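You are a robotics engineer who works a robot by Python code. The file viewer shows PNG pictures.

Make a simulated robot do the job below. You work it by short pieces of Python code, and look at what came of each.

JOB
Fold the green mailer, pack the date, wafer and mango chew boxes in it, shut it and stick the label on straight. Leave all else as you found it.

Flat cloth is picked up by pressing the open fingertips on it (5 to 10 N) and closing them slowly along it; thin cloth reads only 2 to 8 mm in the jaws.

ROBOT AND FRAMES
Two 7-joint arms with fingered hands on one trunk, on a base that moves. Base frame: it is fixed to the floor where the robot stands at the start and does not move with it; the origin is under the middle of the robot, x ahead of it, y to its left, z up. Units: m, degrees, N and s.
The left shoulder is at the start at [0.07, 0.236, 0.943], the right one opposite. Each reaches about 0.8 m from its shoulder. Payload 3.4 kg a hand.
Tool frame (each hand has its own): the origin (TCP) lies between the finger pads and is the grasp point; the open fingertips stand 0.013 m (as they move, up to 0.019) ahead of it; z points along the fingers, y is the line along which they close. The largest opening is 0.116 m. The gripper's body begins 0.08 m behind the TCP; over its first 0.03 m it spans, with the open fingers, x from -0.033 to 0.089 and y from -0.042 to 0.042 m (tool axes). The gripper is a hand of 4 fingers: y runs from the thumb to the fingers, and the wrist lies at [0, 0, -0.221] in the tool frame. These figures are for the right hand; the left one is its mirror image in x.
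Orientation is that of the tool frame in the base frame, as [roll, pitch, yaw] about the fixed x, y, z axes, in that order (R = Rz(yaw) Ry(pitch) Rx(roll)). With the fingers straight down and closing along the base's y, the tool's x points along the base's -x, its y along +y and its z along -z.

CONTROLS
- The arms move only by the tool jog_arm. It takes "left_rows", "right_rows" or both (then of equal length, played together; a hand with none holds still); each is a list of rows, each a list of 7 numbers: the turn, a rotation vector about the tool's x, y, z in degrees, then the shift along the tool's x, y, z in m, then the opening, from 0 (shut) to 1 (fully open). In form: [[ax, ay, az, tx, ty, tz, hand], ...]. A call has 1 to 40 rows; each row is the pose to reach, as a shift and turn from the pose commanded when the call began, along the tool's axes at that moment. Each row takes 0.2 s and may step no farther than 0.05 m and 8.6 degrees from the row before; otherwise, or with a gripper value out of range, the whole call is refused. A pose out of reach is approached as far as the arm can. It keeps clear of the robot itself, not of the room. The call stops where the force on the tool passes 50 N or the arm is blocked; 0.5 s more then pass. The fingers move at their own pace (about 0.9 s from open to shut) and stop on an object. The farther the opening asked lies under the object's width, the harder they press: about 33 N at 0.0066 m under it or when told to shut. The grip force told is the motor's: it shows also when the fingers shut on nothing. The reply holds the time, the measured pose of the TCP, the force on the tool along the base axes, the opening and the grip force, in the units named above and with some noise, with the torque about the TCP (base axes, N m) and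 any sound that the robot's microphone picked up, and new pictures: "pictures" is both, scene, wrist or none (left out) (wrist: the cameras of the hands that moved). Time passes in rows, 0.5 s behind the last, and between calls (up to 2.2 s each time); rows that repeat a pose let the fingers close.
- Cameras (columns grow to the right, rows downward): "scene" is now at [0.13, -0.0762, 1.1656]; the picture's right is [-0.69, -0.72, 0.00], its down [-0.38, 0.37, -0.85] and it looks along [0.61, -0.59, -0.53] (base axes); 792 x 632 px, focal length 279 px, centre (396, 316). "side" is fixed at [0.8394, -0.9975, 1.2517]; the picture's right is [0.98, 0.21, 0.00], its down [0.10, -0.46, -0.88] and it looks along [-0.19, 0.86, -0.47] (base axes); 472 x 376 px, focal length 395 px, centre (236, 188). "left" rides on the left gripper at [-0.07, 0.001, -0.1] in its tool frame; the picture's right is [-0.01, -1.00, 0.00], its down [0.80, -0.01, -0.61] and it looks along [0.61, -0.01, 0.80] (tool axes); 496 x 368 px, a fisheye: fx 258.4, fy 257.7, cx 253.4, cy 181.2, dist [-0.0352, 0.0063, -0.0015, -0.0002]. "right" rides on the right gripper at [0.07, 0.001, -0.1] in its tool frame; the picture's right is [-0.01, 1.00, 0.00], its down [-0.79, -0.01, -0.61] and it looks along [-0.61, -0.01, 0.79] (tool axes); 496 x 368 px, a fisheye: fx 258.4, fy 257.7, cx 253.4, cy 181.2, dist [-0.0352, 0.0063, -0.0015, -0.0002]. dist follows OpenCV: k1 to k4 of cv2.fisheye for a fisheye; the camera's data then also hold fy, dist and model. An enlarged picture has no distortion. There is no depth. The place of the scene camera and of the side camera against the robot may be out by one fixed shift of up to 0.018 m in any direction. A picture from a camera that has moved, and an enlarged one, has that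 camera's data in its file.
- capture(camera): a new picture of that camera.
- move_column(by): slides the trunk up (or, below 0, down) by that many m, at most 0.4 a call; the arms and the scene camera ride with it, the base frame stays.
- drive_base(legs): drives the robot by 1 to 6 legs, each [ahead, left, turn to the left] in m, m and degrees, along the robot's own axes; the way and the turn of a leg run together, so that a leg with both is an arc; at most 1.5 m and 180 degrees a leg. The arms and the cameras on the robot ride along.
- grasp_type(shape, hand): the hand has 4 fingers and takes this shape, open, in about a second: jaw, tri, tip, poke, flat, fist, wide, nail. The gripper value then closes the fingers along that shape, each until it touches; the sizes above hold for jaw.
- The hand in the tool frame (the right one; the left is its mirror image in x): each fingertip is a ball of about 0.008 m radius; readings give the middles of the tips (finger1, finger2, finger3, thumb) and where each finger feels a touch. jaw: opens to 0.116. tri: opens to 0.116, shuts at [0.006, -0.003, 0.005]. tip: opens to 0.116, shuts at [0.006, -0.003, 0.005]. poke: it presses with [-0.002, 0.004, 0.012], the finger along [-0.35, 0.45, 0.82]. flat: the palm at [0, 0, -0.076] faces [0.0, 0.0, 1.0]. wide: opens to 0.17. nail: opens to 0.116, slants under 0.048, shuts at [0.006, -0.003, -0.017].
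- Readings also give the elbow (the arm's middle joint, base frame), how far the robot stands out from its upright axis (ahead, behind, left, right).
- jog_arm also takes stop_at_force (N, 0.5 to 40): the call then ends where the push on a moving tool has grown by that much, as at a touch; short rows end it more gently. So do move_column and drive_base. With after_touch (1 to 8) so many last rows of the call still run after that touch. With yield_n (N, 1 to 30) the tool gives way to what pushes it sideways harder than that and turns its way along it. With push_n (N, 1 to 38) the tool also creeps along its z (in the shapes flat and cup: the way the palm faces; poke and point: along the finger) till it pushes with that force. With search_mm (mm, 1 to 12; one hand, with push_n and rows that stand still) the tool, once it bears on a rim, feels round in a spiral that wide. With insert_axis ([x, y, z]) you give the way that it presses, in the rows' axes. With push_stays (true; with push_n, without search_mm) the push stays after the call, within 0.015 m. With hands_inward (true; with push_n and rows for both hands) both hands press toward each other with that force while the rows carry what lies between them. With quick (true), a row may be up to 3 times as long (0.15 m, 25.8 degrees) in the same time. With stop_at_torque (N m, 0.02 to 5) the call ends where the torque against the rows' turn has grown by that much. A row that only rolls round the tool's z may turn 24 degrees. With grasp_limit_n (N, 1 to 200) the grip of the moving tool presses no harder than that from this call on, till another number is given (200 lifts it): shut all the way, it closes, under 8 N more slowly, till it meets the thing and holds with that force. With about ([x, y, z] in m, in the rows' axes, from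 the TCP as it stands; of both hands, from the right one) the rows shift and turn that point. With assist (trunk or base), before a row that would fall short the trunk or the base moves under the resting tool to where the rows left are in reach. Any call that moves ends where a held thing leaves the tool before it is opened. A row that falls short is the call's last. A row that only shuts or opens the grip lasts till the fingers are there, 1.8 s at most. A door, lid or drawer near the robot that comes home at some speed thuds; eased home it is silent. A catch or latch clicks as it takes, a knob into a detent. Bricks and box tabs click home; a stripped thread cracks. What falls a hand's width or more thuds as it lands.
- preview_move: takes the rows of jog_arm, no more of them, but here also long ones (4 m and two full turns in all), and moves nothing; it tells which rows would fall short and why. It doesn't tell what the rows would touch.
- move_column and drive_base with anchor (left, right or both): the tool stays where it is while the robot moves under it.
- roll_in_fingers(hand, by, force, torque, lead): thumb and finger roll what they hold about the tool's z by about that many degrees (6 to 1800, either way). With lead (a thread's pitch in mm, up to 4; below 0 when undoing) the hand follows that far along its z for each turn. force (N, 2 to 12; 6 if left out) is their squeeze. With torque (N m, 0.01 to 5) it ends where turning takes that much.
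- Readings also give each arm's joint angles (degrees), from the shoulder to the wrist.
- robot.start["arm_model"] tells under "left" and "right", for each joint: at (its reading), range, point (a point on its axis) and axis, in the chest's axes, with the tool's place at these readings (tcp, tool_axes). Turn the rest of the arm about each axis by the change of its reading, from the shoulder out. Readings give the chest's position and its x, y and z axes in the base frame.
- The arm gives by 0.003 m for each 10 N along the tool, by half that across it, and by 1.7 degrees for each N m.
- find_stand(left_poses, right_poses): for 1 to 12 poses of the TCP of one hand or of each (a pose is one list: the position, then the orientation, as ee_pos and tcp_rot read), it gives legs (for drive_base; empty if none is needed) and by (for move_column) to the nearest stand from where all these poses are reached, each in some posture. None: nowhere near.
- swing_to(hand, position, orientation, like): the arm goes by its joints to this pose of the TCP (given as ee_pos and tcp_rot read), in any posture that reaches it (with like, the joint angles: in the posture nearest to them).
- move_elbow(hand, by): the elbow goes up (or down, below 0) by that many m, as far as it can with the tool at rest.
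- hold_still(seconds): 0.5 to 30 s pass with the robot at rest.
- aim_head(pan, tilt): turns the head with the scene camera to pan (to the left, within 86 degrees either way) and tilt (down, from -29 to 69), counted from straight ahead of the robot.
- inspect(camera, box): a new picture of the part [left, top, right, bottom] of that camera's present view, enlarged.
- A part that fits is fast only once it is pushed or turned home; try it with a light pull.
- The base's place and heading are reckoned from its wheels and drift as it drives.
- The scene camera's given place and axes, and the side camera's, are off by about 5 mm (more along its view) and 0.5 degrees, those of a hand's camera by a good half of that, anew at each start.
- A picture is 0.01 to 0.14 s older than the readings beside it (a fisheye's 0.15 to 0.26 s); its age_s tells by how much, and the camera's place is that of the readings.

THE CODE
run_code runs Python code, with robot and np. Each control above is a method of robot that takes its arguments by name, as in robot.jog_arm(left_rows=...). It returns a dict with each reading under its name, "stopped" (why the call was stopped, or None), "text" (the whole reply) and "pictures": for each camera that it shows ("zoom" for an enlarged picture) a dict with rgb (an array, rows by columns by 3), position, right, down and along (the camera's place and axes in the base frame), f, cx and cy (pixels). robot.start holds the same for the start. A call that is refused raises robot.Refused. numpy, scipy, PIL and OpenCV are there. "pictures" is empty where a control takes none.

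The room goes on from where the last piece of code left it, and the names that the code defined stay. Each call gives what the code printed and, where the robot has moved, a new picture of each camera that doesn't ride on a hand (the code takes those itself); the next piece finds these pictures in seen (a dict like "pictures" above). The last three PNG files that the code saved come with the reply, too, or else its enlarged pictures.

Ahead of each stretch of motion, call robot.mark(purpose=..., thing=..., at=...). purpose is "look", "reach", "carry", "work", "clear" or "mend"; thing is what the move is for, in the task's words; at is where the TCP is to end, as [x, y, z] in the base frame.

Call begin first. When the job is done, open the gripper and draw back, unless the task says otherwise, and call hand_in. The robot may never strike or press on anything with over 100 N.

Request:
begin()

```text
The code runs in /workdir/runs/start0.
clock: 0.0
left_ee_pos: [0.4106, -0.0065, 1.0115]
left_tcp_rot: [179.9, 0.0, 179.9]
left_ft_force: [0.1, -0.2, 0.1]
left_moment: [0.0, -0.03, -0.01]
left_opening: 0.1156
left_grip_force: 0.0
left_shape: jaw
left_fingertips: [[-0.0191, 0.0662, 0.0052], [0.019, 0.0663, 0.0045], [0.0192, -0.0654, 0.0045], [-0.0188, -0.0667, 0.0057]]
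left_joint angles: [121.7, 7.0, -76.8, 69.2, -64.1, 115.2, -18.2]
left_elbow: [0.3002, 0.2402, 1.093]
right_ee_pos: [0.3266, -0.3846, 0.9748]
right_tcp_rot: [-180.0, -0.1, -179.9]
right_ft_force: [0.7, -0.1, 0.5]
right_moment: [0.0, 0.0, 0.01]
right_opening: 0.1158
right_grip_force: 0.0
right_shape: jaw
right_fingertips: [[0.0184, 0.0657, 0.0046], [-0.0192, 0.0662, 0.0054], [-0.0193, -0.0658, 0.005], [0.0189, -0.0662, 0.0052]]
right_joint angles: [20.1, 139.1, -2.3, 107.3, -39.1, 95.3, 99.6]
right_elbow: [0.0275, -0.4159, 1.1453]
trunk travel left (down, up): [-0.45, 0.49]
robot x, y, heading: [0.0025, -0.0005, -0.0]
stands out: [0.507, 0.263, 0.311, 0.487]
chest position: [0.0024, -0.0009, 0.9435]
chest axes: [[1.0, 0.0, -0.0019], [0.0, 1.0, 0.0013], [0.0019, -0.0013, 1.0]]
head pan, tilt: [-43.9, 32.0]
at 0 s; pictures: scene, side
```

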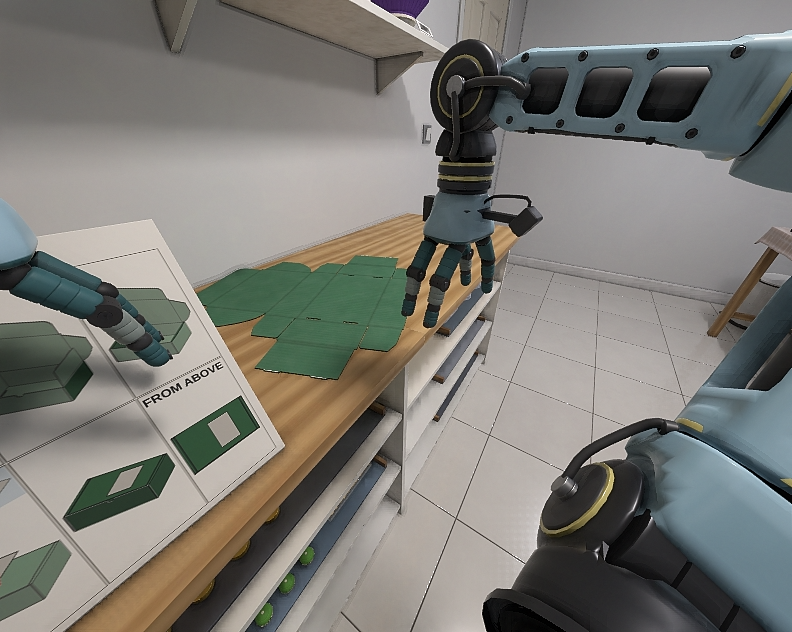

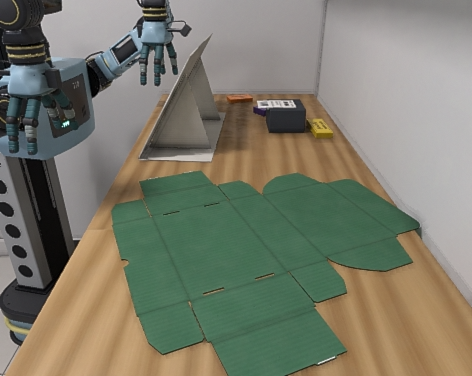

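```python
import json
for k,v in robot.start.items():
    if k in('pictures',): 
        for c,p in v.items(): print(c,{a:b for a,b in p.items() if a!='rgb'})
    elif k!='text': print(k,v)
from PIL import Image
def save(p,name):
    Image.fromarray(np.array(p['rgb']).astype('uint8')).save(name)
r=robot.inspect(camera='side',box=[200,60,360,190]); print(r['text']); save(r['pictures']['zoom'],'a.png')
r=robot.inspect(camera='side',box=[90,140,430,376]); save(r['pictures']['zoom'],'b.png')
r=robot.inspect(camera='scene',box=[0,200,320,632]); save(r['pictures']['zoom'],'c.png')
```

```text
stopped None
clock 0.0
left_ee_pos [0.4106, -0.0065, 1.0115]
left_tcp_rot [179.9, 0.0, 179.9]
left_ft_force [0.1, -0.2, 0.1]
left_moment [0.0, -0.03, -0.01]
left_opening 0.1156
left_grip_force 0.0
left_shape jaw
left_fingertips [[-0.0191, 0.0662, 0.0052], [0.019, 0.0663, 0.0045], [0.0192, -0.0654, 0.0045], [-0.0188, -0.0667, 0.0057]]
left_joint angles [121.7, 7.0, -76.8, 69.2, -64.1, 115.2, -18.2]
left_elbow [0.3002, 0.2402, 1.093]
right_ee_pos [0.3266, -0.3846, 0.9748]
right_tcp_rot [-180.0, -0.1, -179.9]
right_ft_force [0.7, -0.1, 0.5]
right_moment [0.0, 0.0, 0.01]
right_opening 0.1158
right_grip_force 0.0
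right_shape jaw
right_fingertips [[0.0184, 0.0657, 0.0046], [-0.0192, 0.0662, 0.0054], [-0.0193, -0.0658, 0.005], [0.0189, -0.0662, 0.0052]]
right_joint angles [20.1, 139.1, -2.3, 107.3, -39.1, 95.3, 99.6]
right_elbow [0.0275, -0.4159, 1.1453]
trunk travel left (down, up) [-0.45, 0.49]
robot x, y, heading [0.0025, -0.0005, -0.0]
stands out [0.507, 0.263, 0.311, 0.487]
chest position [0.0024, -0.0009, 0.9435]
chest axes [[1.0, 0.0, -0.0019], [0.0, 1.0, 0.0013], [0.0019, -0.0013, 1.0]]
head pan, tilt [-43.9, 32.0]
scene {'position': array([ 0.13  , -0.0762,  1.1656]), 'right': array([-6.93e-01, -7.21e-01,  4.00e-04]), 'down': array([-0.3836,  0.3682, -0.8469]), 'along': array([ 0.6104, -0.587 , -0.5318]), 'f': 279.2, 'cx': 396.0, 'cy': 316.0, 'age_s': 0.045}
right {'position': array([ 0.2571, -0.3822,  1.0736]), 'right': array([0.0092, 1.    , 0.003 ]), 'down': array([ 0.7952, -0.0092,  0.6063]), 'along': array([ 0.6063, -0.0032, -0.7952]), 'f': 258.4, 'cx': 253.4, 'cy': 181.2, 'fy': 257.7, 'dist': array([-0.0352,  0.0063, -0.0015, -0.0002]), 'model': 'fisheye', 'age_s': 0.161}
left {'position': array([ 0.482 , -0.0075,  1.1128]), 'right': array([ 1.05e-02, -1.00e+00, -2.00e-04]), 'down': array([-0.7942, -0.0086,  0.6075]), 'along': array([-0.6074, -0.0062, -0.7944]), 'f': 258.4, 'cx': 253.4, 'cy': 181.2, 'fy': 257.7, 'dist': array([-0.0352,  0.0063, -0.0015, -0.0002]), 'model': 'fisheye', 'age_s': 0.212}
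side {'position': array([ 0.8394, -0.9975,  1.2517]), 'right': array([0.9768, 0.2141, 0.    ]), 'down': array([ 0.1005, -0.4583, -0.8831]), 'along': array([-0.1891,  0.8626, -0.4692]), 'f': 394.7, 'cx': 236.0, 'cy': 188.0, 'age_s': 0.104}
arm_model {'left': {'at': [121.68, 7.02, -76.79, 69.16, -64.12, 115.16, -18.24], 'range': [[-66.0, 170.0], [-23.0, 147.0], [-147.0, 147.0], [2.0, 144.0], [-164.0, 164.0], [-115.0, 115.0], [-172.0, 172.0]], 'point': [[0.0682, 0.1704, 0.0], [0.0682, 0.2373, -0.0001], [0.1374, 0.2474, 0.0428], [0.2983, 0.2432, 0.1503], [0.3485, 0.173, 0.2031], [0.4068, -0.0043, 0.2913], [0.4069, -0.0044, 0.2363]], 'axis': [[0.0, -1.0, 0.0013], [-0.5268, 0.0011, 0.85], [-0.8436, -0.123, -0.5227], [0.5366, -0.2279, -0.8125], [-0.2821, 0.8589, -0.4273], [0.9497, 0.3131, 0.0022], [-0.0029, 0.0016, 1.0]], 'slides': [False, False, False, False, False, False, False], 'tcp': [0.4074, -0.0047, 0.0699], 'tool_axes': [[-1.0, 0.0, -0.0029], [0.0, 1.0, -0.0016], [0.0029, -0.0016, -1.0]]}, 'right': {'at': [20.12, 139.12, -2.27, 107.34, -39.07, 95.3, 99.57], 'range': [[-66.0, 170.0], [-23.0, 147.0], [-147.0, 147.0], [2.0, 144.0], [-164.0, 164.0], [-115.0, 115.0], [-172.0, 172.0]], 'point': [[0.0682, -0.168, 0.0004], [0.0682, -0.2349, 0.0005], [0.0467, -0.2885, 0.0588], [0.0238, -0.4145, 0.204], [0.12, -0.4164, 0.2354], [0.3226, -0.3821, 0.255], [0.3228, -0.3821, 0.2]], 'axis': [[0.0, -1.0, 0.0013], [-0.9383, -0.0004, -0.3458], [-0.2615, -0.6536, 0.7103], [-0.1889, 0.7563, 0.6264], [0.9815, 0.1665, 0.0949], [-0.1672, 0.9859, -0.0014], [0.0028, -0.0009, -1.0]], 'slides': [False, False, False, False, False, False, False], 'tcp': [0.3232, -0.3823, 0.0336], 'tool_axes': [[-1.0, -0.001, -0.0028], [-0.001, 1.0, -0.0009], [0.0028, -0.0009, -1.0]]}}
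2.89 times; it has an f, cx and cy of its own
at 0 s; pictures: a.png, b.png, c.png
```

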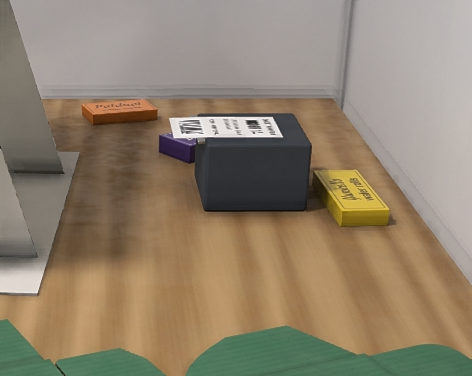

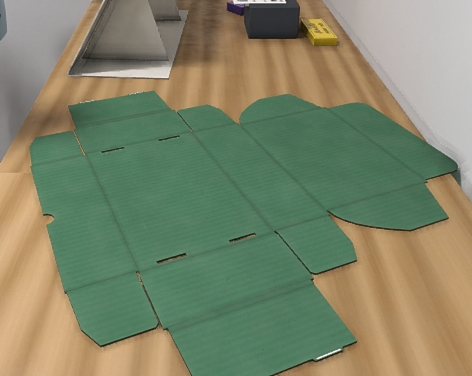

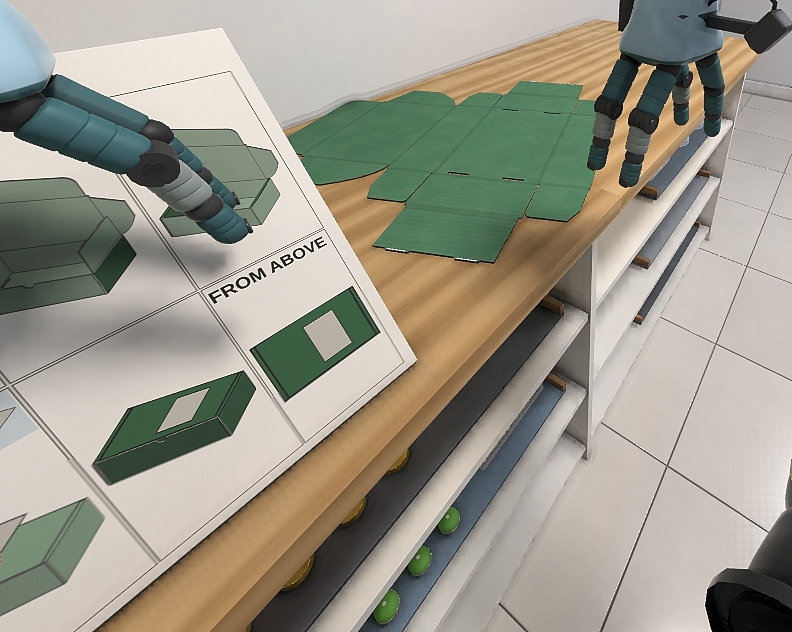

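```python
r=robot.capture(camera='left'); save(r['pictures']['left'],'a.png')
r=robot.capture(camera='right'); save(r['pictures']['right'],'b.png')
r=robot.inspect(camera='side',box=[120,20,240,170]); save(r['pictures']['zoom'],'c.png')
```

```text
at 0 s; pictures: a.png, b.png, c.png
```

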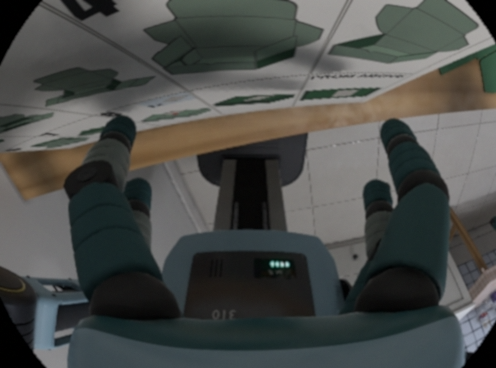

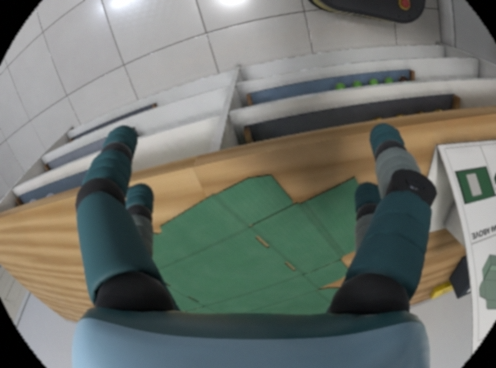

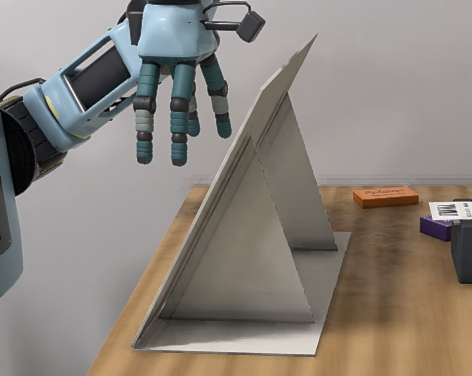

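```python
robot.mark(purpose='look',thing='instruction card',at=[0.4106,-0.0065,1.0115])
r=robot.aim_head(pan=10,tilt=30); print(r['text'])
p=r['pictures']['scene']; print({a:b for a,b in p.items() if a!='rgb'})
```

```text
clock: 1.6
left_ee_pos: [0.4107, -0.0066, 1.0117]
left_tcp_rot: [179.9, 0.0, 179.9]
left_ft_force: [1.0, 0.3, -0.2]
left_moment: [-0.01, 0.03, 0.0]
left_opening: 0.1156
left_grip_force: 0.0
left_shape: jaw
left_fingertips: [[-0.0191, 0.0662, 0.0052], [0.019, 0.0663, 0.0045], [0.0192, -0.0654, 0.0045], [-0.0188, -0.0667, 0.0057]]
left_joint angles: [121.7, 6.9, -76.8, 69.0, -64.1, 115.2, -18.3]
left_elbow: [0.3001, 0.2429, 1.093]
right_ee_pos: [0.3269, -0.3849, 0.975]
right_tcp_rot: [179.9, -0.1, -179.9]
right_ft_force: [-0.9, -0.4, 0.7]
right_moment: [0.02, 0.02, -0.02]
right_opening: 0.1158
right_grip_force: 0.1
right_shape: jaw
right_fingertips: [[0.0184, 0.0657, 0.0046], [-0.0192, 0.0662, 0.0054], [-0.0193, -0.0658, 0.005], [0.0189, -0.0662, 0.0052]]
right_joint angles: [20.0, 139.1, -2.2, 107.2, -39.0, 95.4, 99.5]
right_elbow: [0.0255, -0.416, 1.1473]
trunk travel left (down, up): [-0.45, 0.49]
robot x, y, heading: [0.0025, -0.0005, -0.0]
stands out: [0.507, 0.263, 0.31, 0.487]
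chest position: [0.0024, -0.0009, 0.9435]
chest axes: [[1.0, 0.0, -0.002], [0.0, 1.0, 0.0013], [0.002, -0.0013, 1.0]]
head pan, tilt: [9.9, 30.1]
{'position': array([0.1597, 0.0172, 1.1693]), 'right': array([ 0.1713, -0.9852, -0.0016]), 'down': array([-0.4955, -0.0848, -0.8645]), 'along': array([ 0.8515,  0.1489, -0.5027]), 'f': 279.2, 'cx': 396.0, 'cy': 316.0, 'age_s': 0.044}
at 2 s; pictures: scene, side
```

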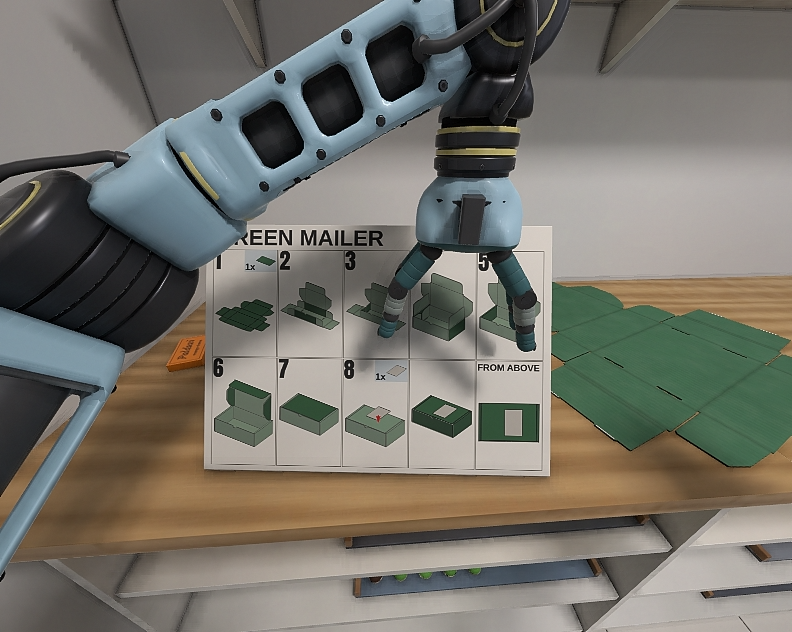

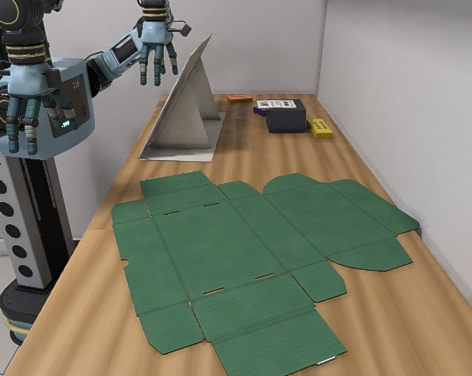

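```python
S0=seen['scene']; SD0=seen['side']
r=robot.inspect(camera='scene',box=[205,245,345,357]); save(r['pictures']['zoom'],'a.png')
r=robot.inspect(camera='scene',box=[340,245,550,360]); save(r['pictures']['zoom'],'b.png')
r=robot.inspect(camera='scene',box=[205,355,345,467]); save(r['pictures']['zoom'],'c.png')
```

```text
at 2 s; pictures: a.png, b.png, c.png
```

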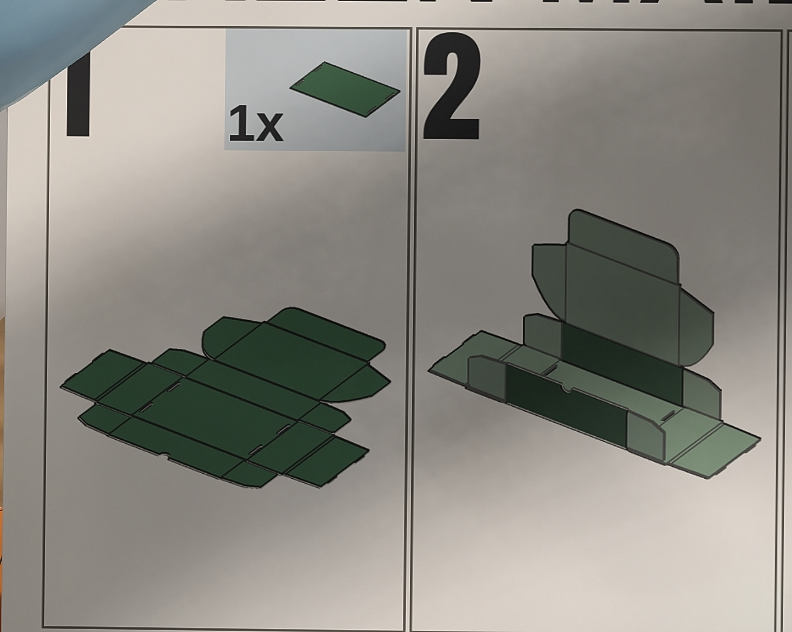

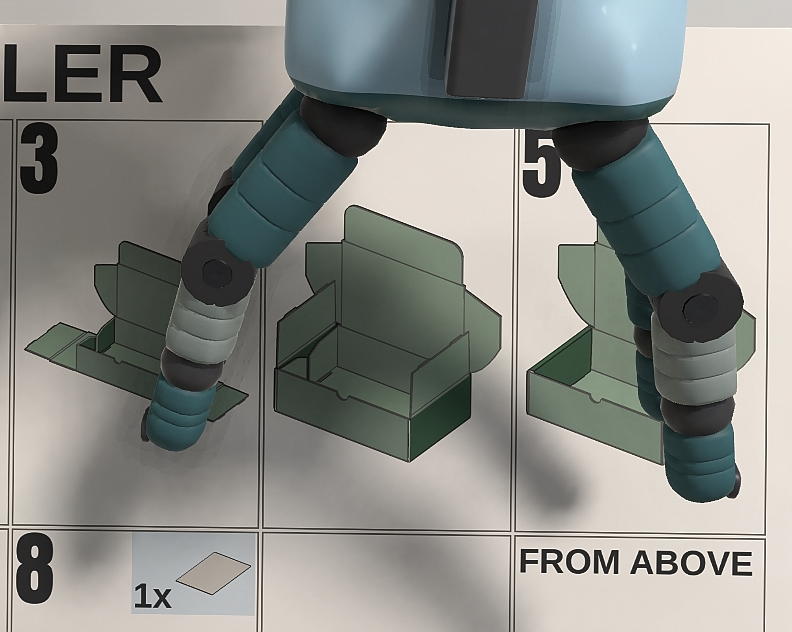

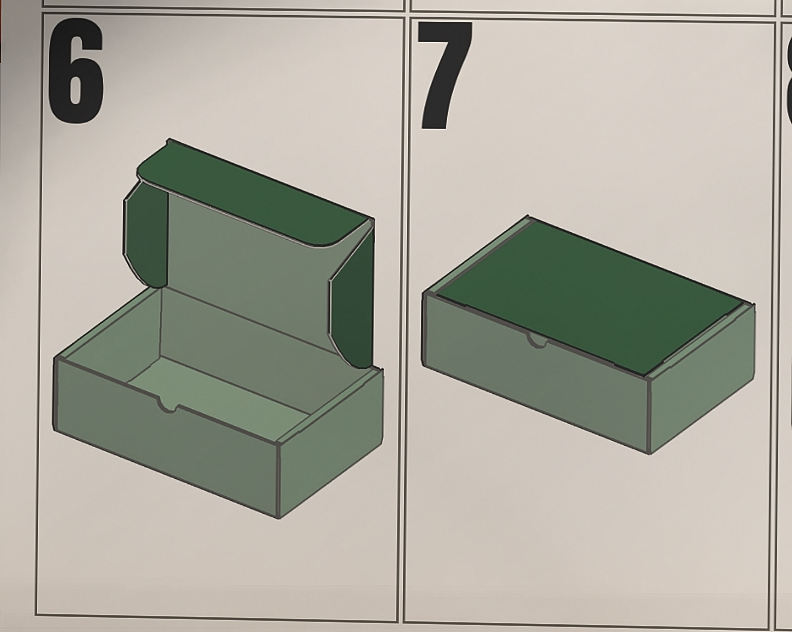

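```python
r=robot.inspect(camera='scene',box=[340,355,480,467]); save(r['pictures']['zoom'],'a.png')
r=robot.inspect(camera='scene',box=[410,355,550,467]); save(r['pictures']['zoom'],'b.png')
r=robot.inspect(camera='scene',box=[540,270,792,480]); save(r['pictures']['zoom'],'c.png')
```

```text
at 2 s; pictures: a.png, b.png, c.png
```

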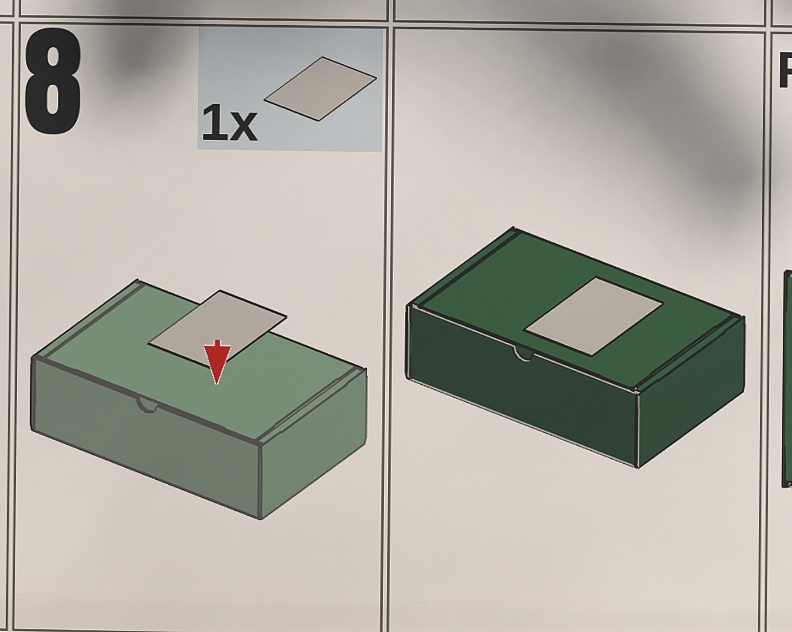

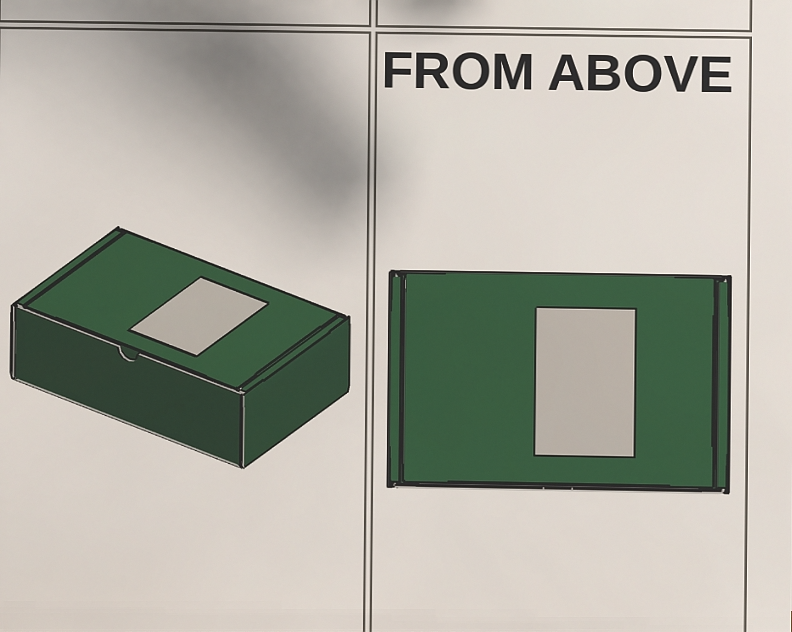

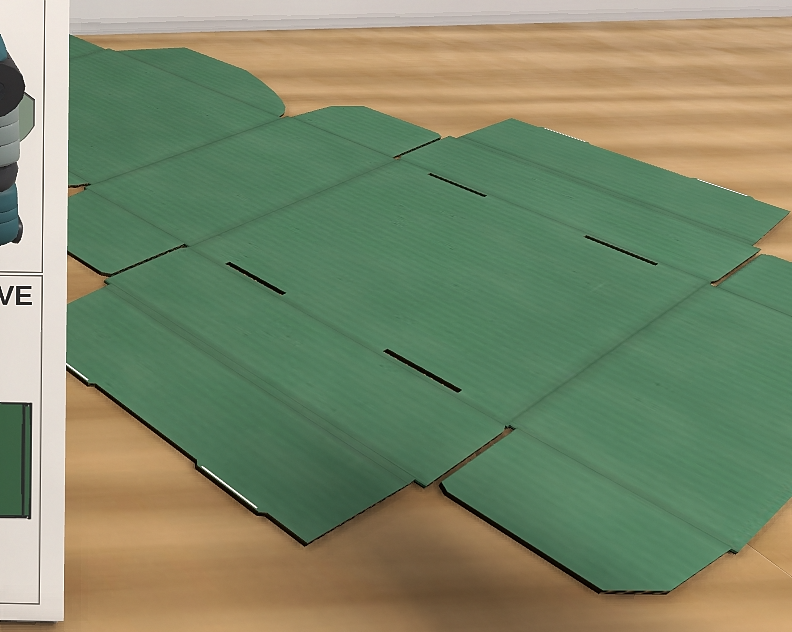

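```python
import cv2, pickle
from scipy.spatial.transform import Rotation as Rot
def ray(p,u,v):
    if p.get('model')=='fisheye':
        K=np.array([[p['f'],0,p['cx']],[0,p['fy'],p['cy']],[0,0,1]])
        x,y=cv2.fisheye.undistortPoints(np.array([[[u,v]]],float),K,np.array(p['dist'],float))[0,0]
    else:
        x,y=(u-p['cx'])/p['f'],(v-p['cy'])/p['f']
    d=np.array(p['along'])+x*np.array(p['right'])+y*np.array(p['down'])
    return np.array(p['position']),d/np.linalg.norm(d)
def onz(p,u,v,z):
    o,d=ray(p,u,v); return o+d*(z-o[2])/d[2]
def proj(p,P):
    P=np.atleast_2d(P)-np.array(p['position'])
    X=P@np.array(p['right']);Y=P@np.array(p['down']);Z=P@np.array(p['along'])
    if p.get('model')=='fisheye':
        r=np.hypot(X,Y); th=np.arctan2(r,Z); k=p['dist']
        td=th*(1+k[0]*th**2+k[1]*th**4+k[2]*th**6+k[3]*th**8)
        s=td/np.maximum(r,1e-9)
        return np.stack([p['f']*X*s+p['cx'],p['fy']*Y*s+p['cy']],1)
    return np.stack([p['f']*X/Z+p['cx'],p['f']*Y/Z+p['cy']],1)
def tri(*obs):
    A=np.zeros((3,3));b=np.zeros(3);L=[]
    for p,u,v in obs:
        o,d=ray(p,u,v);M=np.eye(3)-np.outer(d,d);A+=M;b+=M@o;L.append((M,o))
    x=np.linalg.solve(A,b)
    return x,[float(np.linalg.norm(M@(x-o))) for M,o in L]
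def zoom(cam,box,name=None):
    p=robot.inspect(camera=cam,box=[int(b) for b in box])['pictures']['zoom']
    if name: save(p,name)
    return p
np.set_printoptions(precision=4,suppress=True)
Z1=zoom('scene',[540,270,792,480])
Z2=zoom('side',[110,165,270,293],'a.png')
Z3=zoom('side',[170,250,330,376],'b.png')
Z4=zoom('side',[250,160,430,305],'c.png')
print({a:b for a,b in Z1.items() if a!='rgb'},Z1['rgb'].shape)
```

```text
{'position': array([0.1597, 0.0172, 1.1693]), 'right': array([ 0.1713, -0.9852, -0.0016]), 'down': array([-0.4955, -0.0848, -0.8645]), 'along': array([ 0.8515,  0.1489, -0.5027]), 'f': 840.4, 'cx': -399.8, 'cy': 138.4, 'age_s': 0.044} (632, 792, 3)
at 2 s; pictures: a.png, b.png, c.png
```

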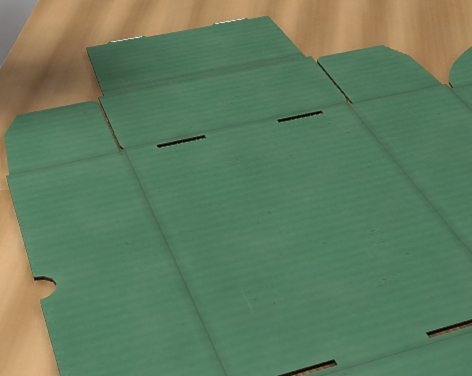

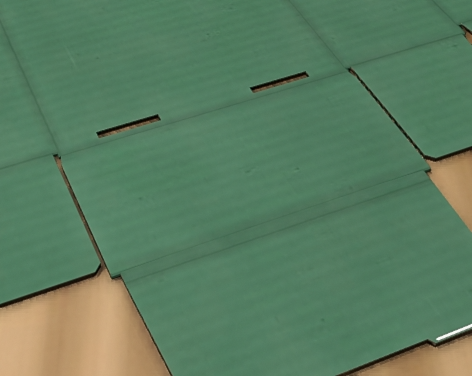

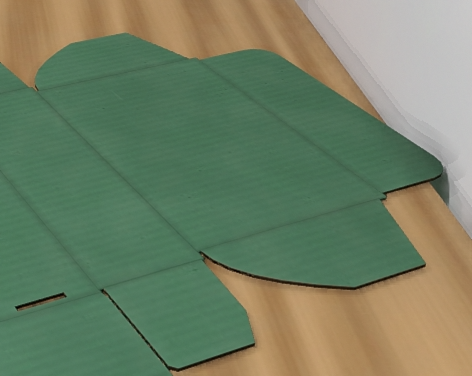

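```python
pairs=[((Z1,461,390),(Z2,157,146)),((Z1,385,350),(Z2,205,137)),((Z1,285,293),(Z2,278,121)),((Z1,227,263),(Z2,322,113)),
((Z1,657,263),(Z3,97,135)),((Z1,585,236),(Z3,160,118)),((Z1,486,195),(Z3,251,90)),((Z1,429,174),(Z3,308,74)),
((Z1,305,543),(Z2,87,47)),((Z1,512,427),(Z2,122,149)),((Z1,714,283),(Z3,57,156))]
for a,b in pairs: print(tri(a,b))
def topview(p,z,x0,x1,y0,y1,res=0.001):
    # image up = +x, right = -y
    xs=np.arange(x1,x0,-res);ys=np.arange(y1,y0,-res)
    X,Y=np.meshgrid(xs,ys,indexing='ij')
    uv=proj(p,np.stack([X.ravel(),Y.ravel(),np.full(X.size,z)],1)).reshape(X.shape+(2,)).astype('float32')
    return cv2.remap(np.array(p['rgb']).astype('uint8'),uv[...,0],uv[...,1],cv2.INTER_CUBIC)
```

```text
(array([ 0.5504, -0.3728,  0.8327]), [0.0028507127546254776, 0.0028507127546253605])
(array([ 0.5779, -0.3531,  0.8316]), [0.0028148193015721545, 0.0028148193015719485])
(array([ 0.6215, -0.3231,  0.8321]), [0.003115699999071689, 0.0031156999990718105])
(array([ 0.6488, -0.3033,  0.8308]), [0.0028353529049024127, 0.002835352904902291])
(array([ 0.6928, -0.571 ,  0.8316]), [0.0024075877270677347, 0.002407587727067827])
(array([ 0.7206, -0.5515,  0.8306]), [0.0029244440773714938, 0.002924444077371611])
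(array([ 0.7636, -0.521 ,  0.8314]), [0.002645193756574518, 0.002645193756574698])
(array([ 0.7912, -0.5014,  0.8305]), [0.003300332604330538, 0.003300332604330641])
(array([ 0.4398, -0.2444,  0.8325]), [0.003295511816302507, 0.0032955118163024897])
(array([ 0.5279, -0.381 ,  0.8323]), [0.0032924006665852033, 0.003292400666585047])
(array([ 0.677 , -0.5889,  0.8309]), [0.002661361631501251, 0.0026613616315012477])
at 2 s; pictures: none, as the robot has not moved
```

```python
def grid(im,x0,x1,y0,y1,res,step=0.1):
    im=im.copy()
    for x in np.arange(np.ceil(x0/step)*step,x1,step):
        r=int(round((x1-x)/res)); cv2.line(im,(0,r),(im.shape[1],r),(255,255,0),1); cv2.putText(im,'%.2f'%x,(2,r-2),0,0.4,(255,0,0),1)
    for y in np.arange(np.ceil(y0/step)*step,y1,step):
        c=int(round((y1-y)/res)); cv2.line(im,(c,0),(c,im.shape[0]),(255,255,0),1); cv2.putText(im,'%.2f'%y,(c+2,12),0,0.4,(255,0,0),1)
    return im
ext=(0.25,1.15,-0.95,0.65)
Image.fromarray(grid(topview(SD0,0.831,*ext,res=0.0015),*ext,0.0015)).save('a.png')
Image.fromarray(grid(topview(S0,0.831,*ext,res=0.0015),*ext,0.0015)).save('b.png')
Image.fromarray(grid(topview(robot.start['pictures']['scene'],0.831,*ext,res=0.0015),*ext,0.0015)).save('c.png')
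```

```text
at 2 s; pictures: a.png, b.png, c.png
```

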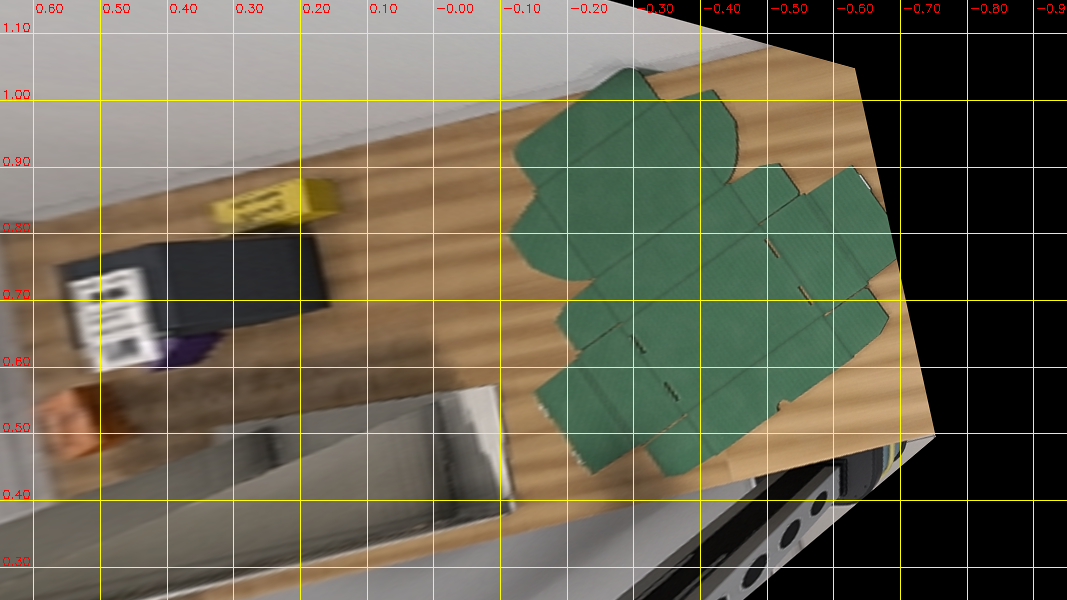

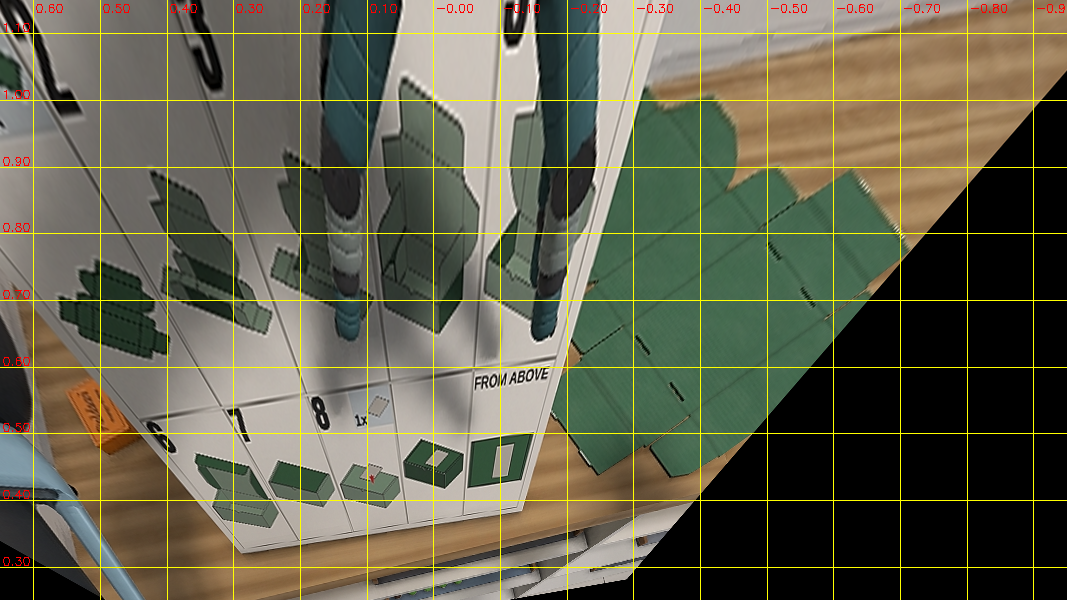

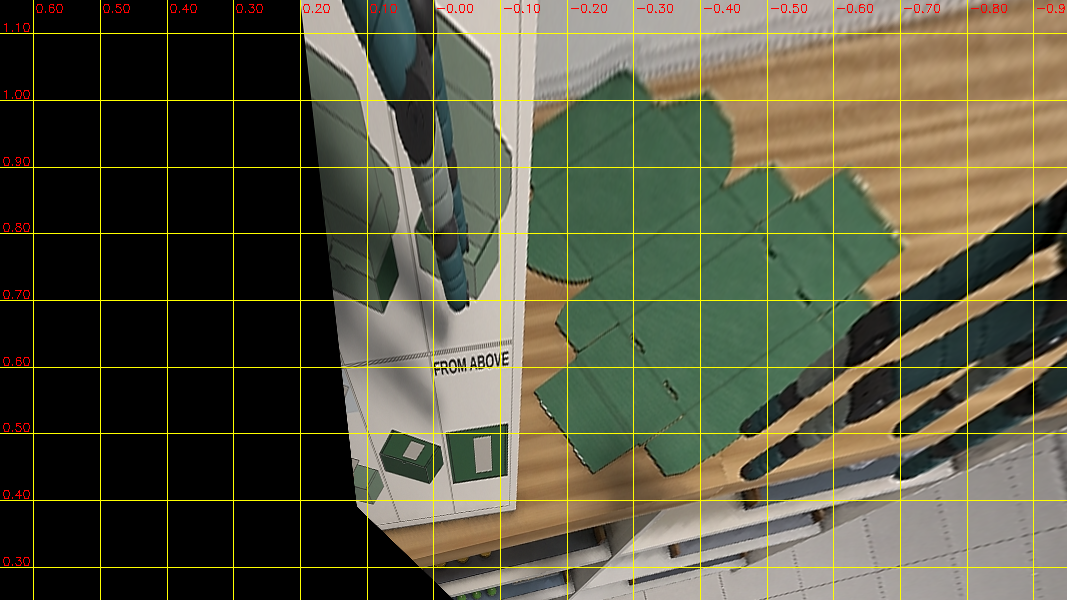

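```python
def planeview(ps,O,ex,ey,a0,a1,b0,b1,res=0.0005):
    # image up = ex (a), image right = -ey (b)
    A,B=np.meshgrid(np.arange(a1,a0,-res),np.arange(b1,b0,-res),indexing='ij')
    P=np.array(O)+A.reshape(-1,1)*np.array(ex)+B.reshape(-1,1)*np.array(ey)
    out=np.zeros(A.shape+(3,),'uint8')
    if isinstance(ps,dict): ps=[ps]
    for p in ps:
        uv=proj(p,P).reshape(A.shape+(2,)).astype('float32')
        im=np.array(p['rgb']).astype('uint8');h,w=im.shape[:2]
        m=(uv[...,0]>1)&(uv[...,0]<w-2)&(uv[...,1]>1)&(uv[...,1]<h-2)&(((P-p['position'])@p['along']).reshape(A.shape)>0)
        o=cv2.remap(im,uv[...,0],uv[...,1],cv2.INTER_CUBIC); out[m]=o[m]
    return out
def ticks(im,a0,a1,b0,b1,res,step=0.05,lines=False):
    im=im.copy()
    for x in np.arange(np.ceil(a0/step)*step,a1,step):
        r=int(round((a1-x)/res)); cv2.line(im,(0,r),(im.shape[1] if lines else 12,r),(255,255,0),1); cv2.putText(im,'%.2f'%x,(14,r+4),0,0.4,(255,0,0),1)
    for y in np.arange(np.ceil(b0/step)*step,b1,step):
        c=int(round((b1-y)/res)); cv2.line(im,(c,0),(c,im.shape[0] if lines else 12),(255,255,0),1); cv2.putText(im,'%.2f'%y,(c-14,24),0,0.4,(255,0,0),1)
    return im
def tiles(cam,box,nx,ny):
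    out=[];w=(box[2]-box[0])/nx;h=(box[3]-box[1])/ny
    for i in range(nx):
        for j in range(ny):
            out.append(zoom(cam,[max(0,box[0]+i*w-3),max(0,box[1]+j*h-3),min(box[2],box[0]+(i+1)*w+3),min(box[3],box[1]+(j+1)*h+3)]))
    return out
T=tiles('side',[100,160,430,376],4,3)
th=np.radians(35.4);ex=np.array([np.cos(th),np.sin(th),0]);ey=np.array([-np.sin(th),np.cos(th),0])
O=np.array([0.670,-0.436,0.831])
e=(-0.19,0.43,-0.32,0.32)
im=planeview([SD0]+T,O,ex,ey,*e,res=0.0005)
Image.fromarray(ticks(im,*e,0.0005)).save('a.png')
```

```text
at 2 s; pictures: a.png
```

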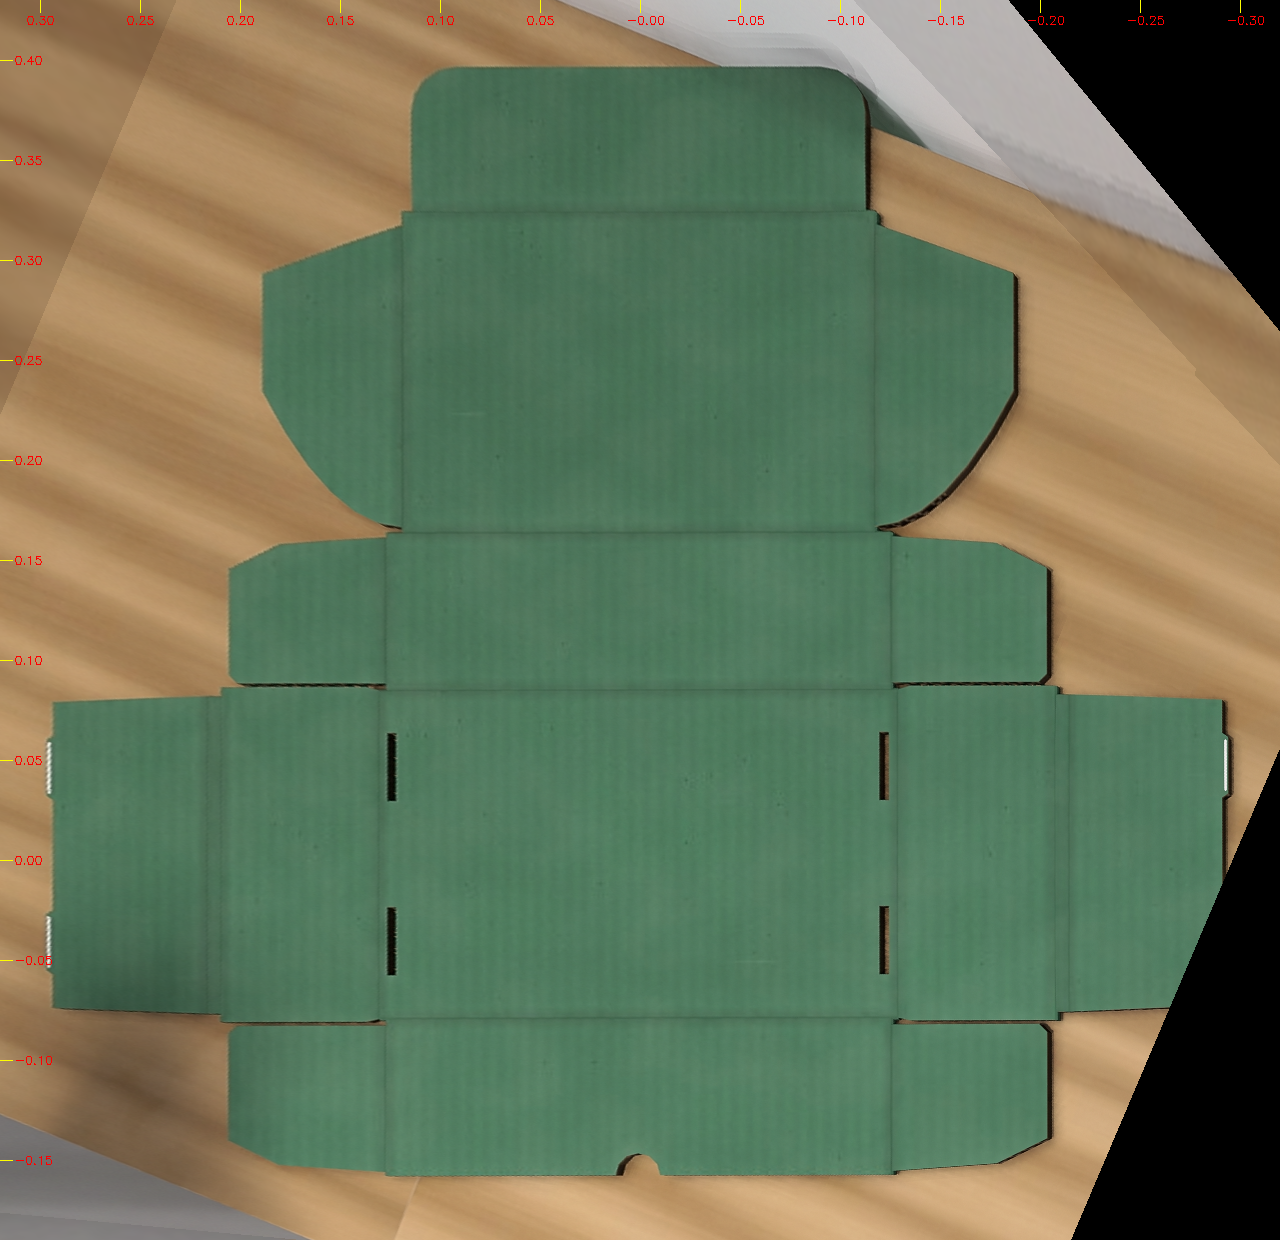

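```python
TH=np.radians(12.35); RC=Rot.from_euler('z',TH).as_matrix()
def toC(P): return np.array(P)@RC
def frC(P): return np.array(P)@RC.T
SS=robot.start['pictures']['scene']
for nm,p,pts in [('S0 edge',S0,[(0,562),(400,533),(790,503)]),('side edge',SD0,[(6,376),(90,224),(160,96)]),('side back',SD0,[(315,95),(472,296)]),('SS edge',SS,[(70,632),(300,458),(519,236),(410,214)])]:
    print(nm,[toC(onz(p,u,v,0.828)) for u,v in pts])
print('card TR',toC(tri((S0,552,226),(SS,152,219))[0]),toC(tri((S0,552,226),(SD0,200,56))[0]))
print('card BR',toC(tri((S0,550,474),(SD0,139,158))[0]))
print('card BL',toC(onz(S0,204,468,0.83)))
for nm,u,v in [('cardbase',212,162),('cardbase2',225,112),('yellow',316,136),('yellow',332,136),('disp',269,131),('disp',304,131),('purple',254,112),('purple',266,115),('orange',229,102),('orange',252,101)]:
    print(nm,toC(onz(SD0,u,v,0.828)))
zoom('side',[0,180,120,376],'a.png'); zoom('side',[245,85,345,150],'b.png'); zoom('scene',[150,325,220,385],'c.png')
```

```text
S0 edge [array([0.2902, 0.3614, 0.828 ]), array([ 0.297 , -0.0269,  0.828 ]), array([ 0.3064, -0.4679,  0.828 ])]
side edge [array([ 0.3291, -0.8399,  0.828 ]), array([ 0.3214, -0.5064,  0.828 ]), array([0.2964, 0.4427, 0.828 ])]
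side back [array([0.931 , 0.4584, 0.828 ]), array([ 0.9629, -0.704 ,  0.828 ])]
SS edge [array([ 0.3612, -0.0014,  0.828 ]), array([ 0.3232, -0.2033,  0.828 ]), array([ 0.3319, -1.3588,  0.828 ]), array([ 0.9262, -1.4583,  0.828 ])]
card TR [ 0.4727 -0.2057  1.0992] [ 0.5239 -0.2345  1.0928]
card BR [ 0.3499 -0.2092  0.8365]
card BL [0.3761 0.214  0.83  ]
cardbase [ 0.5437 -0.2118  0.828 ]
cardbase2 [0.5668 0.2247 0.828 ]
yellow [ 0.8497 -0.0193  0.828 ]
yellow [ 0.8984 -0.0193  0.828 ]
disp [0.71   0.0252 0.828 ]
disp [0.82   0.0252 0.828 ]
purple [0.6709 0.2247 0.828 ]
purple [0.7116 0.1896 0.828 ]
orange [0.5791 0.3544 0.828 ]
orange [0.6688 0.3685 0.828 ]
at 2 s; pictures: a.png, b.png, c.png
```

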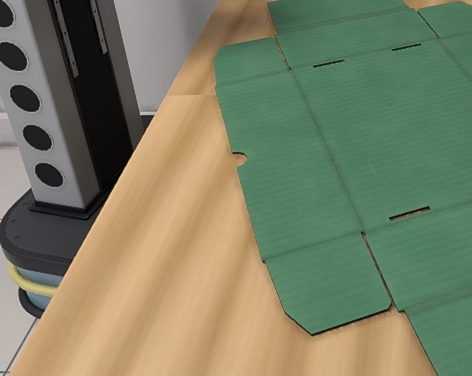

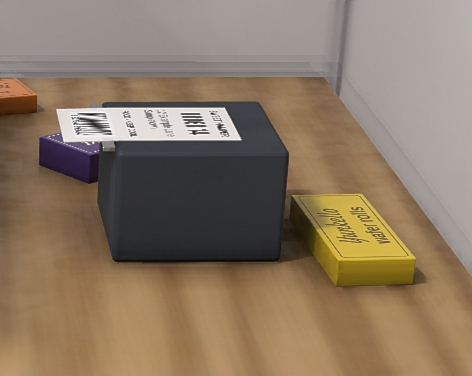

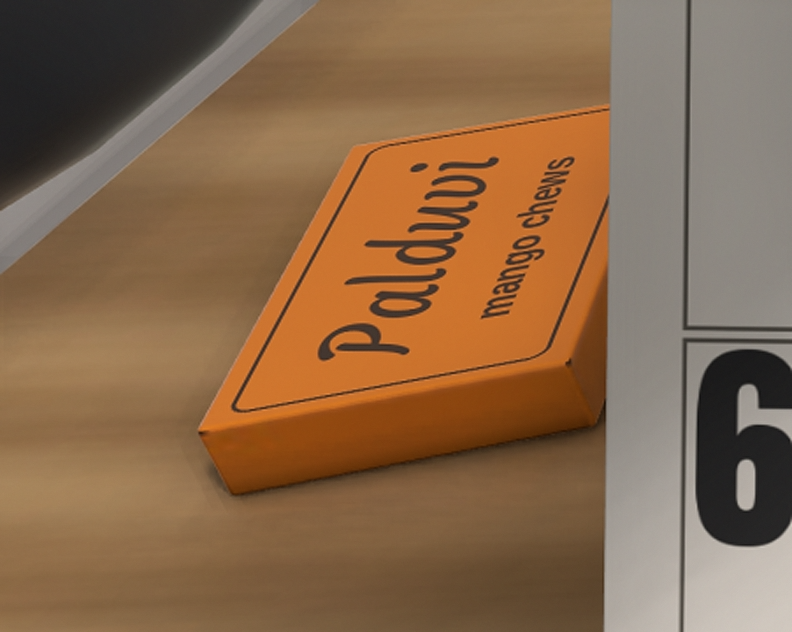

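```python
lib=r'''
import numpy as np, cv2
from scipy.spatial.transform import Rotation as Rot, Slerp
from scipy.optimize import least_squares
TH=np.radians(13.85); RC=Rot.from_euler('z',TH).as_matrix()
def toC(P): return np.array(P,float)@RC
def frC(P): return np.array(P,float)@RC.T
def rpy2R(e): return Rot.from_euler('xyz',e,degrees=True).as_matrix()
def R2rpy(R): return Rot.from_matrix(R).as_euler('xyz',degrees=True)
def Rx(a): return Rot.from_euler('x',a,degrees=True).as_matrix()
def Ry(a): return Rot.from_euler('y',a,degrees=True).as_matrix()
def Rz(a): return Rot.from_euler('z',a,degrees=True).as_matrix()
def unit(v): v=np.array(v,float); return v/np.linalg.norm(v)
def Rzy(z,y):
    z=unit(z); y=np.array(y,float); y=unit(y-z*(y@z)); return np.stack([np.cross(y,z),y,z],1)
AM=robot.start['arm_model']
def fk(h,q,full=False):
    m=AM[h]; R=np.eye(3); t=np.zeros(3); pts=[]
    for i in range(7):
        p=np.array(m['point'][i]); pts.append(R@p+t)
        Ri=Rot.from_rotvec(unit(m['axis'][i])*np.radians(q[i]-m['at'][i])).as_matrix()
        t=R@(p-Ri@p)+t; R=R@Ri
    P=R@np.array(m['tcp'])+t; Q=R@np.array(m['tool_axes']).T
    return (P,Q,np.array(pts)) if full else (P,Q)
def ik(h,P,Q,q0,w=0.0005):
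    m=AM[h]; lo,hi=np.array(m['range']).T; q0=np.clip(np.array(q0,float),lo+2.1,hi-2.1)
    def f(q):
        p,r=fk(h,q); return np.r_[(p-P)*100,Rot.from_matrix(r.T@Q).as_rotvec()*20,w*(q-q0)]
    s=least_squares(f,q0,bounds=(lo+2,hi-2),max_nfev=60)
    p,r=fk(h,s.x); return s.x,np.linalg.norm(p-P),np.degrees(np.linalg.norm(Rot.from_matrix(r.T@Q).as_rotvec()))
ST={}
def upd(r):
    for k,v in r.items():
        if k not in('pictures','text'): ST[k]=v
    ST['last']=r
    return r
def pose(h):
    return toC(ST[h+'_ee_pos']), RC.T@rpy2R(ST[h+'_tcp_rot'])
def tips(h):
    P,R=pose(h); return P+np.array(ST[h+'_fingertips'])@R.T
def show(r=None,hands=('left','right')):
    r=r or ST['last']
    print('t',r.get('clock'),'stopped:',r.get('stopped'))
    for h in hands:
        P,R=pose(h)
        print(h[0].upper(),'P',P.round(4),'z',R[:,2].round(2),'y',R[:,1].round(2),'F',toC(ST[h+'_ft_force']).round(1),'op',ST[h+'_opening'],'g',ST[h+'_grip_force'],'q',np.round(ST[h+'_joint angles']).astype(int).tolist(),'elb',toC(ST[h+'_elbow']).round(2))
    skip=('clock','left_ee_pos','left_tcp_rot','left_ft_force','left_moment','left_opening','left_grip_force','left_shape','left_fingertips','left_joint angles','left_elbow','right_ee_pos','right_tcp_rot','right_ft_force','right_moment','right_opening','right_grip_force','right_shape','right_fingertips','right_joint angles','right_elbow','trunk travel','robot x, y','stands out','chest','head pan')
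    for l in r['text'].split('\n'):
        if not l.startswith(skip): print('   |',l)
'''
open('lib1.py','w').write(lib); exec(lib)
upd(robot.start)
for h in ('left','right'):
    P,Q,pts=fk(h,ST[h+'_joint angles'],True)
    print(P+ST['chest position'],ST[h+'_ee_pos'],R2rpy(Q))
    print(np.linalg.norm(pts[3]-pts[1]),np.linalg.norm(pts[5]-pts[3]))
    print(fk(h,[0,0,0,0,0,0,0],True))
print(toC(O))
show(robot.start)
```

```text
[ 0.4095 -0.0056  1.0134] [0.4106, -0.0065, 1.0115] [-179.981     0.1643  179.9872]
0.2749563234168237 0.304810595585311
(array([ 0.0698,  0.2363, -0.7984]), array([[ 0.0001,  1.    ,  0.002 ],
       [ 1.    , -0.0001, -0.0013],
       [-0.0013,  0.002 , -1.    ]]), array([[ 0.0682,  0.1704,  0.    ],
       [ 0.0682,  0.2373, -0.0001],
       [ 0.0684,  0.2372, -0.0821],
       [ 0.0975,  0.237 , -0.2735],
       [ 0.069 ,  0.2369, -0.3706],
       [ 0.0694,  0.2366, -0.577 ],
       [ 0.0695,  0.2365, -0.632 ]]))
[ 0.3257 -0.3835  0.977 ] [0.3266, -0.3846, 0.9748] [-179.9531    0.156   179.985 ]
0.275026850950278 0.3048478331185237
(array([ 0.0697, -0.2359, -0.7979]), array([[-0.0001,  1.    ,  0.0019],
       [ 1.    ,  0.0001, -0.0014],
       [-0.0014,  0.0019, -1.    ]]), array([[ 0.0682, -0.168 ,  0.0004],
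       [ 0.0682, -0.2349,  0.0005],
       [ 0.0683, -0.235 , -0.0816],
       [ 0.0974, -0.2353, -0.273 ],
       [ 0.069 , -0.2355, -0.3701],
       [ 0.0693, -0.2356, -0.5765],
       [ 0.0694, -0.2358, -0.6315]]))
[ 0.5462 -0.5837  0.831 ]
t 0.0 stopped: None
L P [ 0.3971 -0.1046  1.0115] z [ 0.  0. -1.] y [0.24 0.97 0.  ] F [ 0.  -0.2  0.1] op 0.1156 g 0.0 q [122, 7, -77, 69, -64, 115, -18] elb [0.35 0.16 1.09]
R P [ 0.225  -0.4516  0.9748] z [-0.  0. -1.] y [ 0.24  0.97 -0.  ] F [ 0.7 -0.3  0.5] op 0.1158 g 0.0 q [20, 139, -2, 107, -39, 95, 100] elb [-0.07 -0.41  1.15]
at 2 s; pictures: none, as the robot has not moved
```

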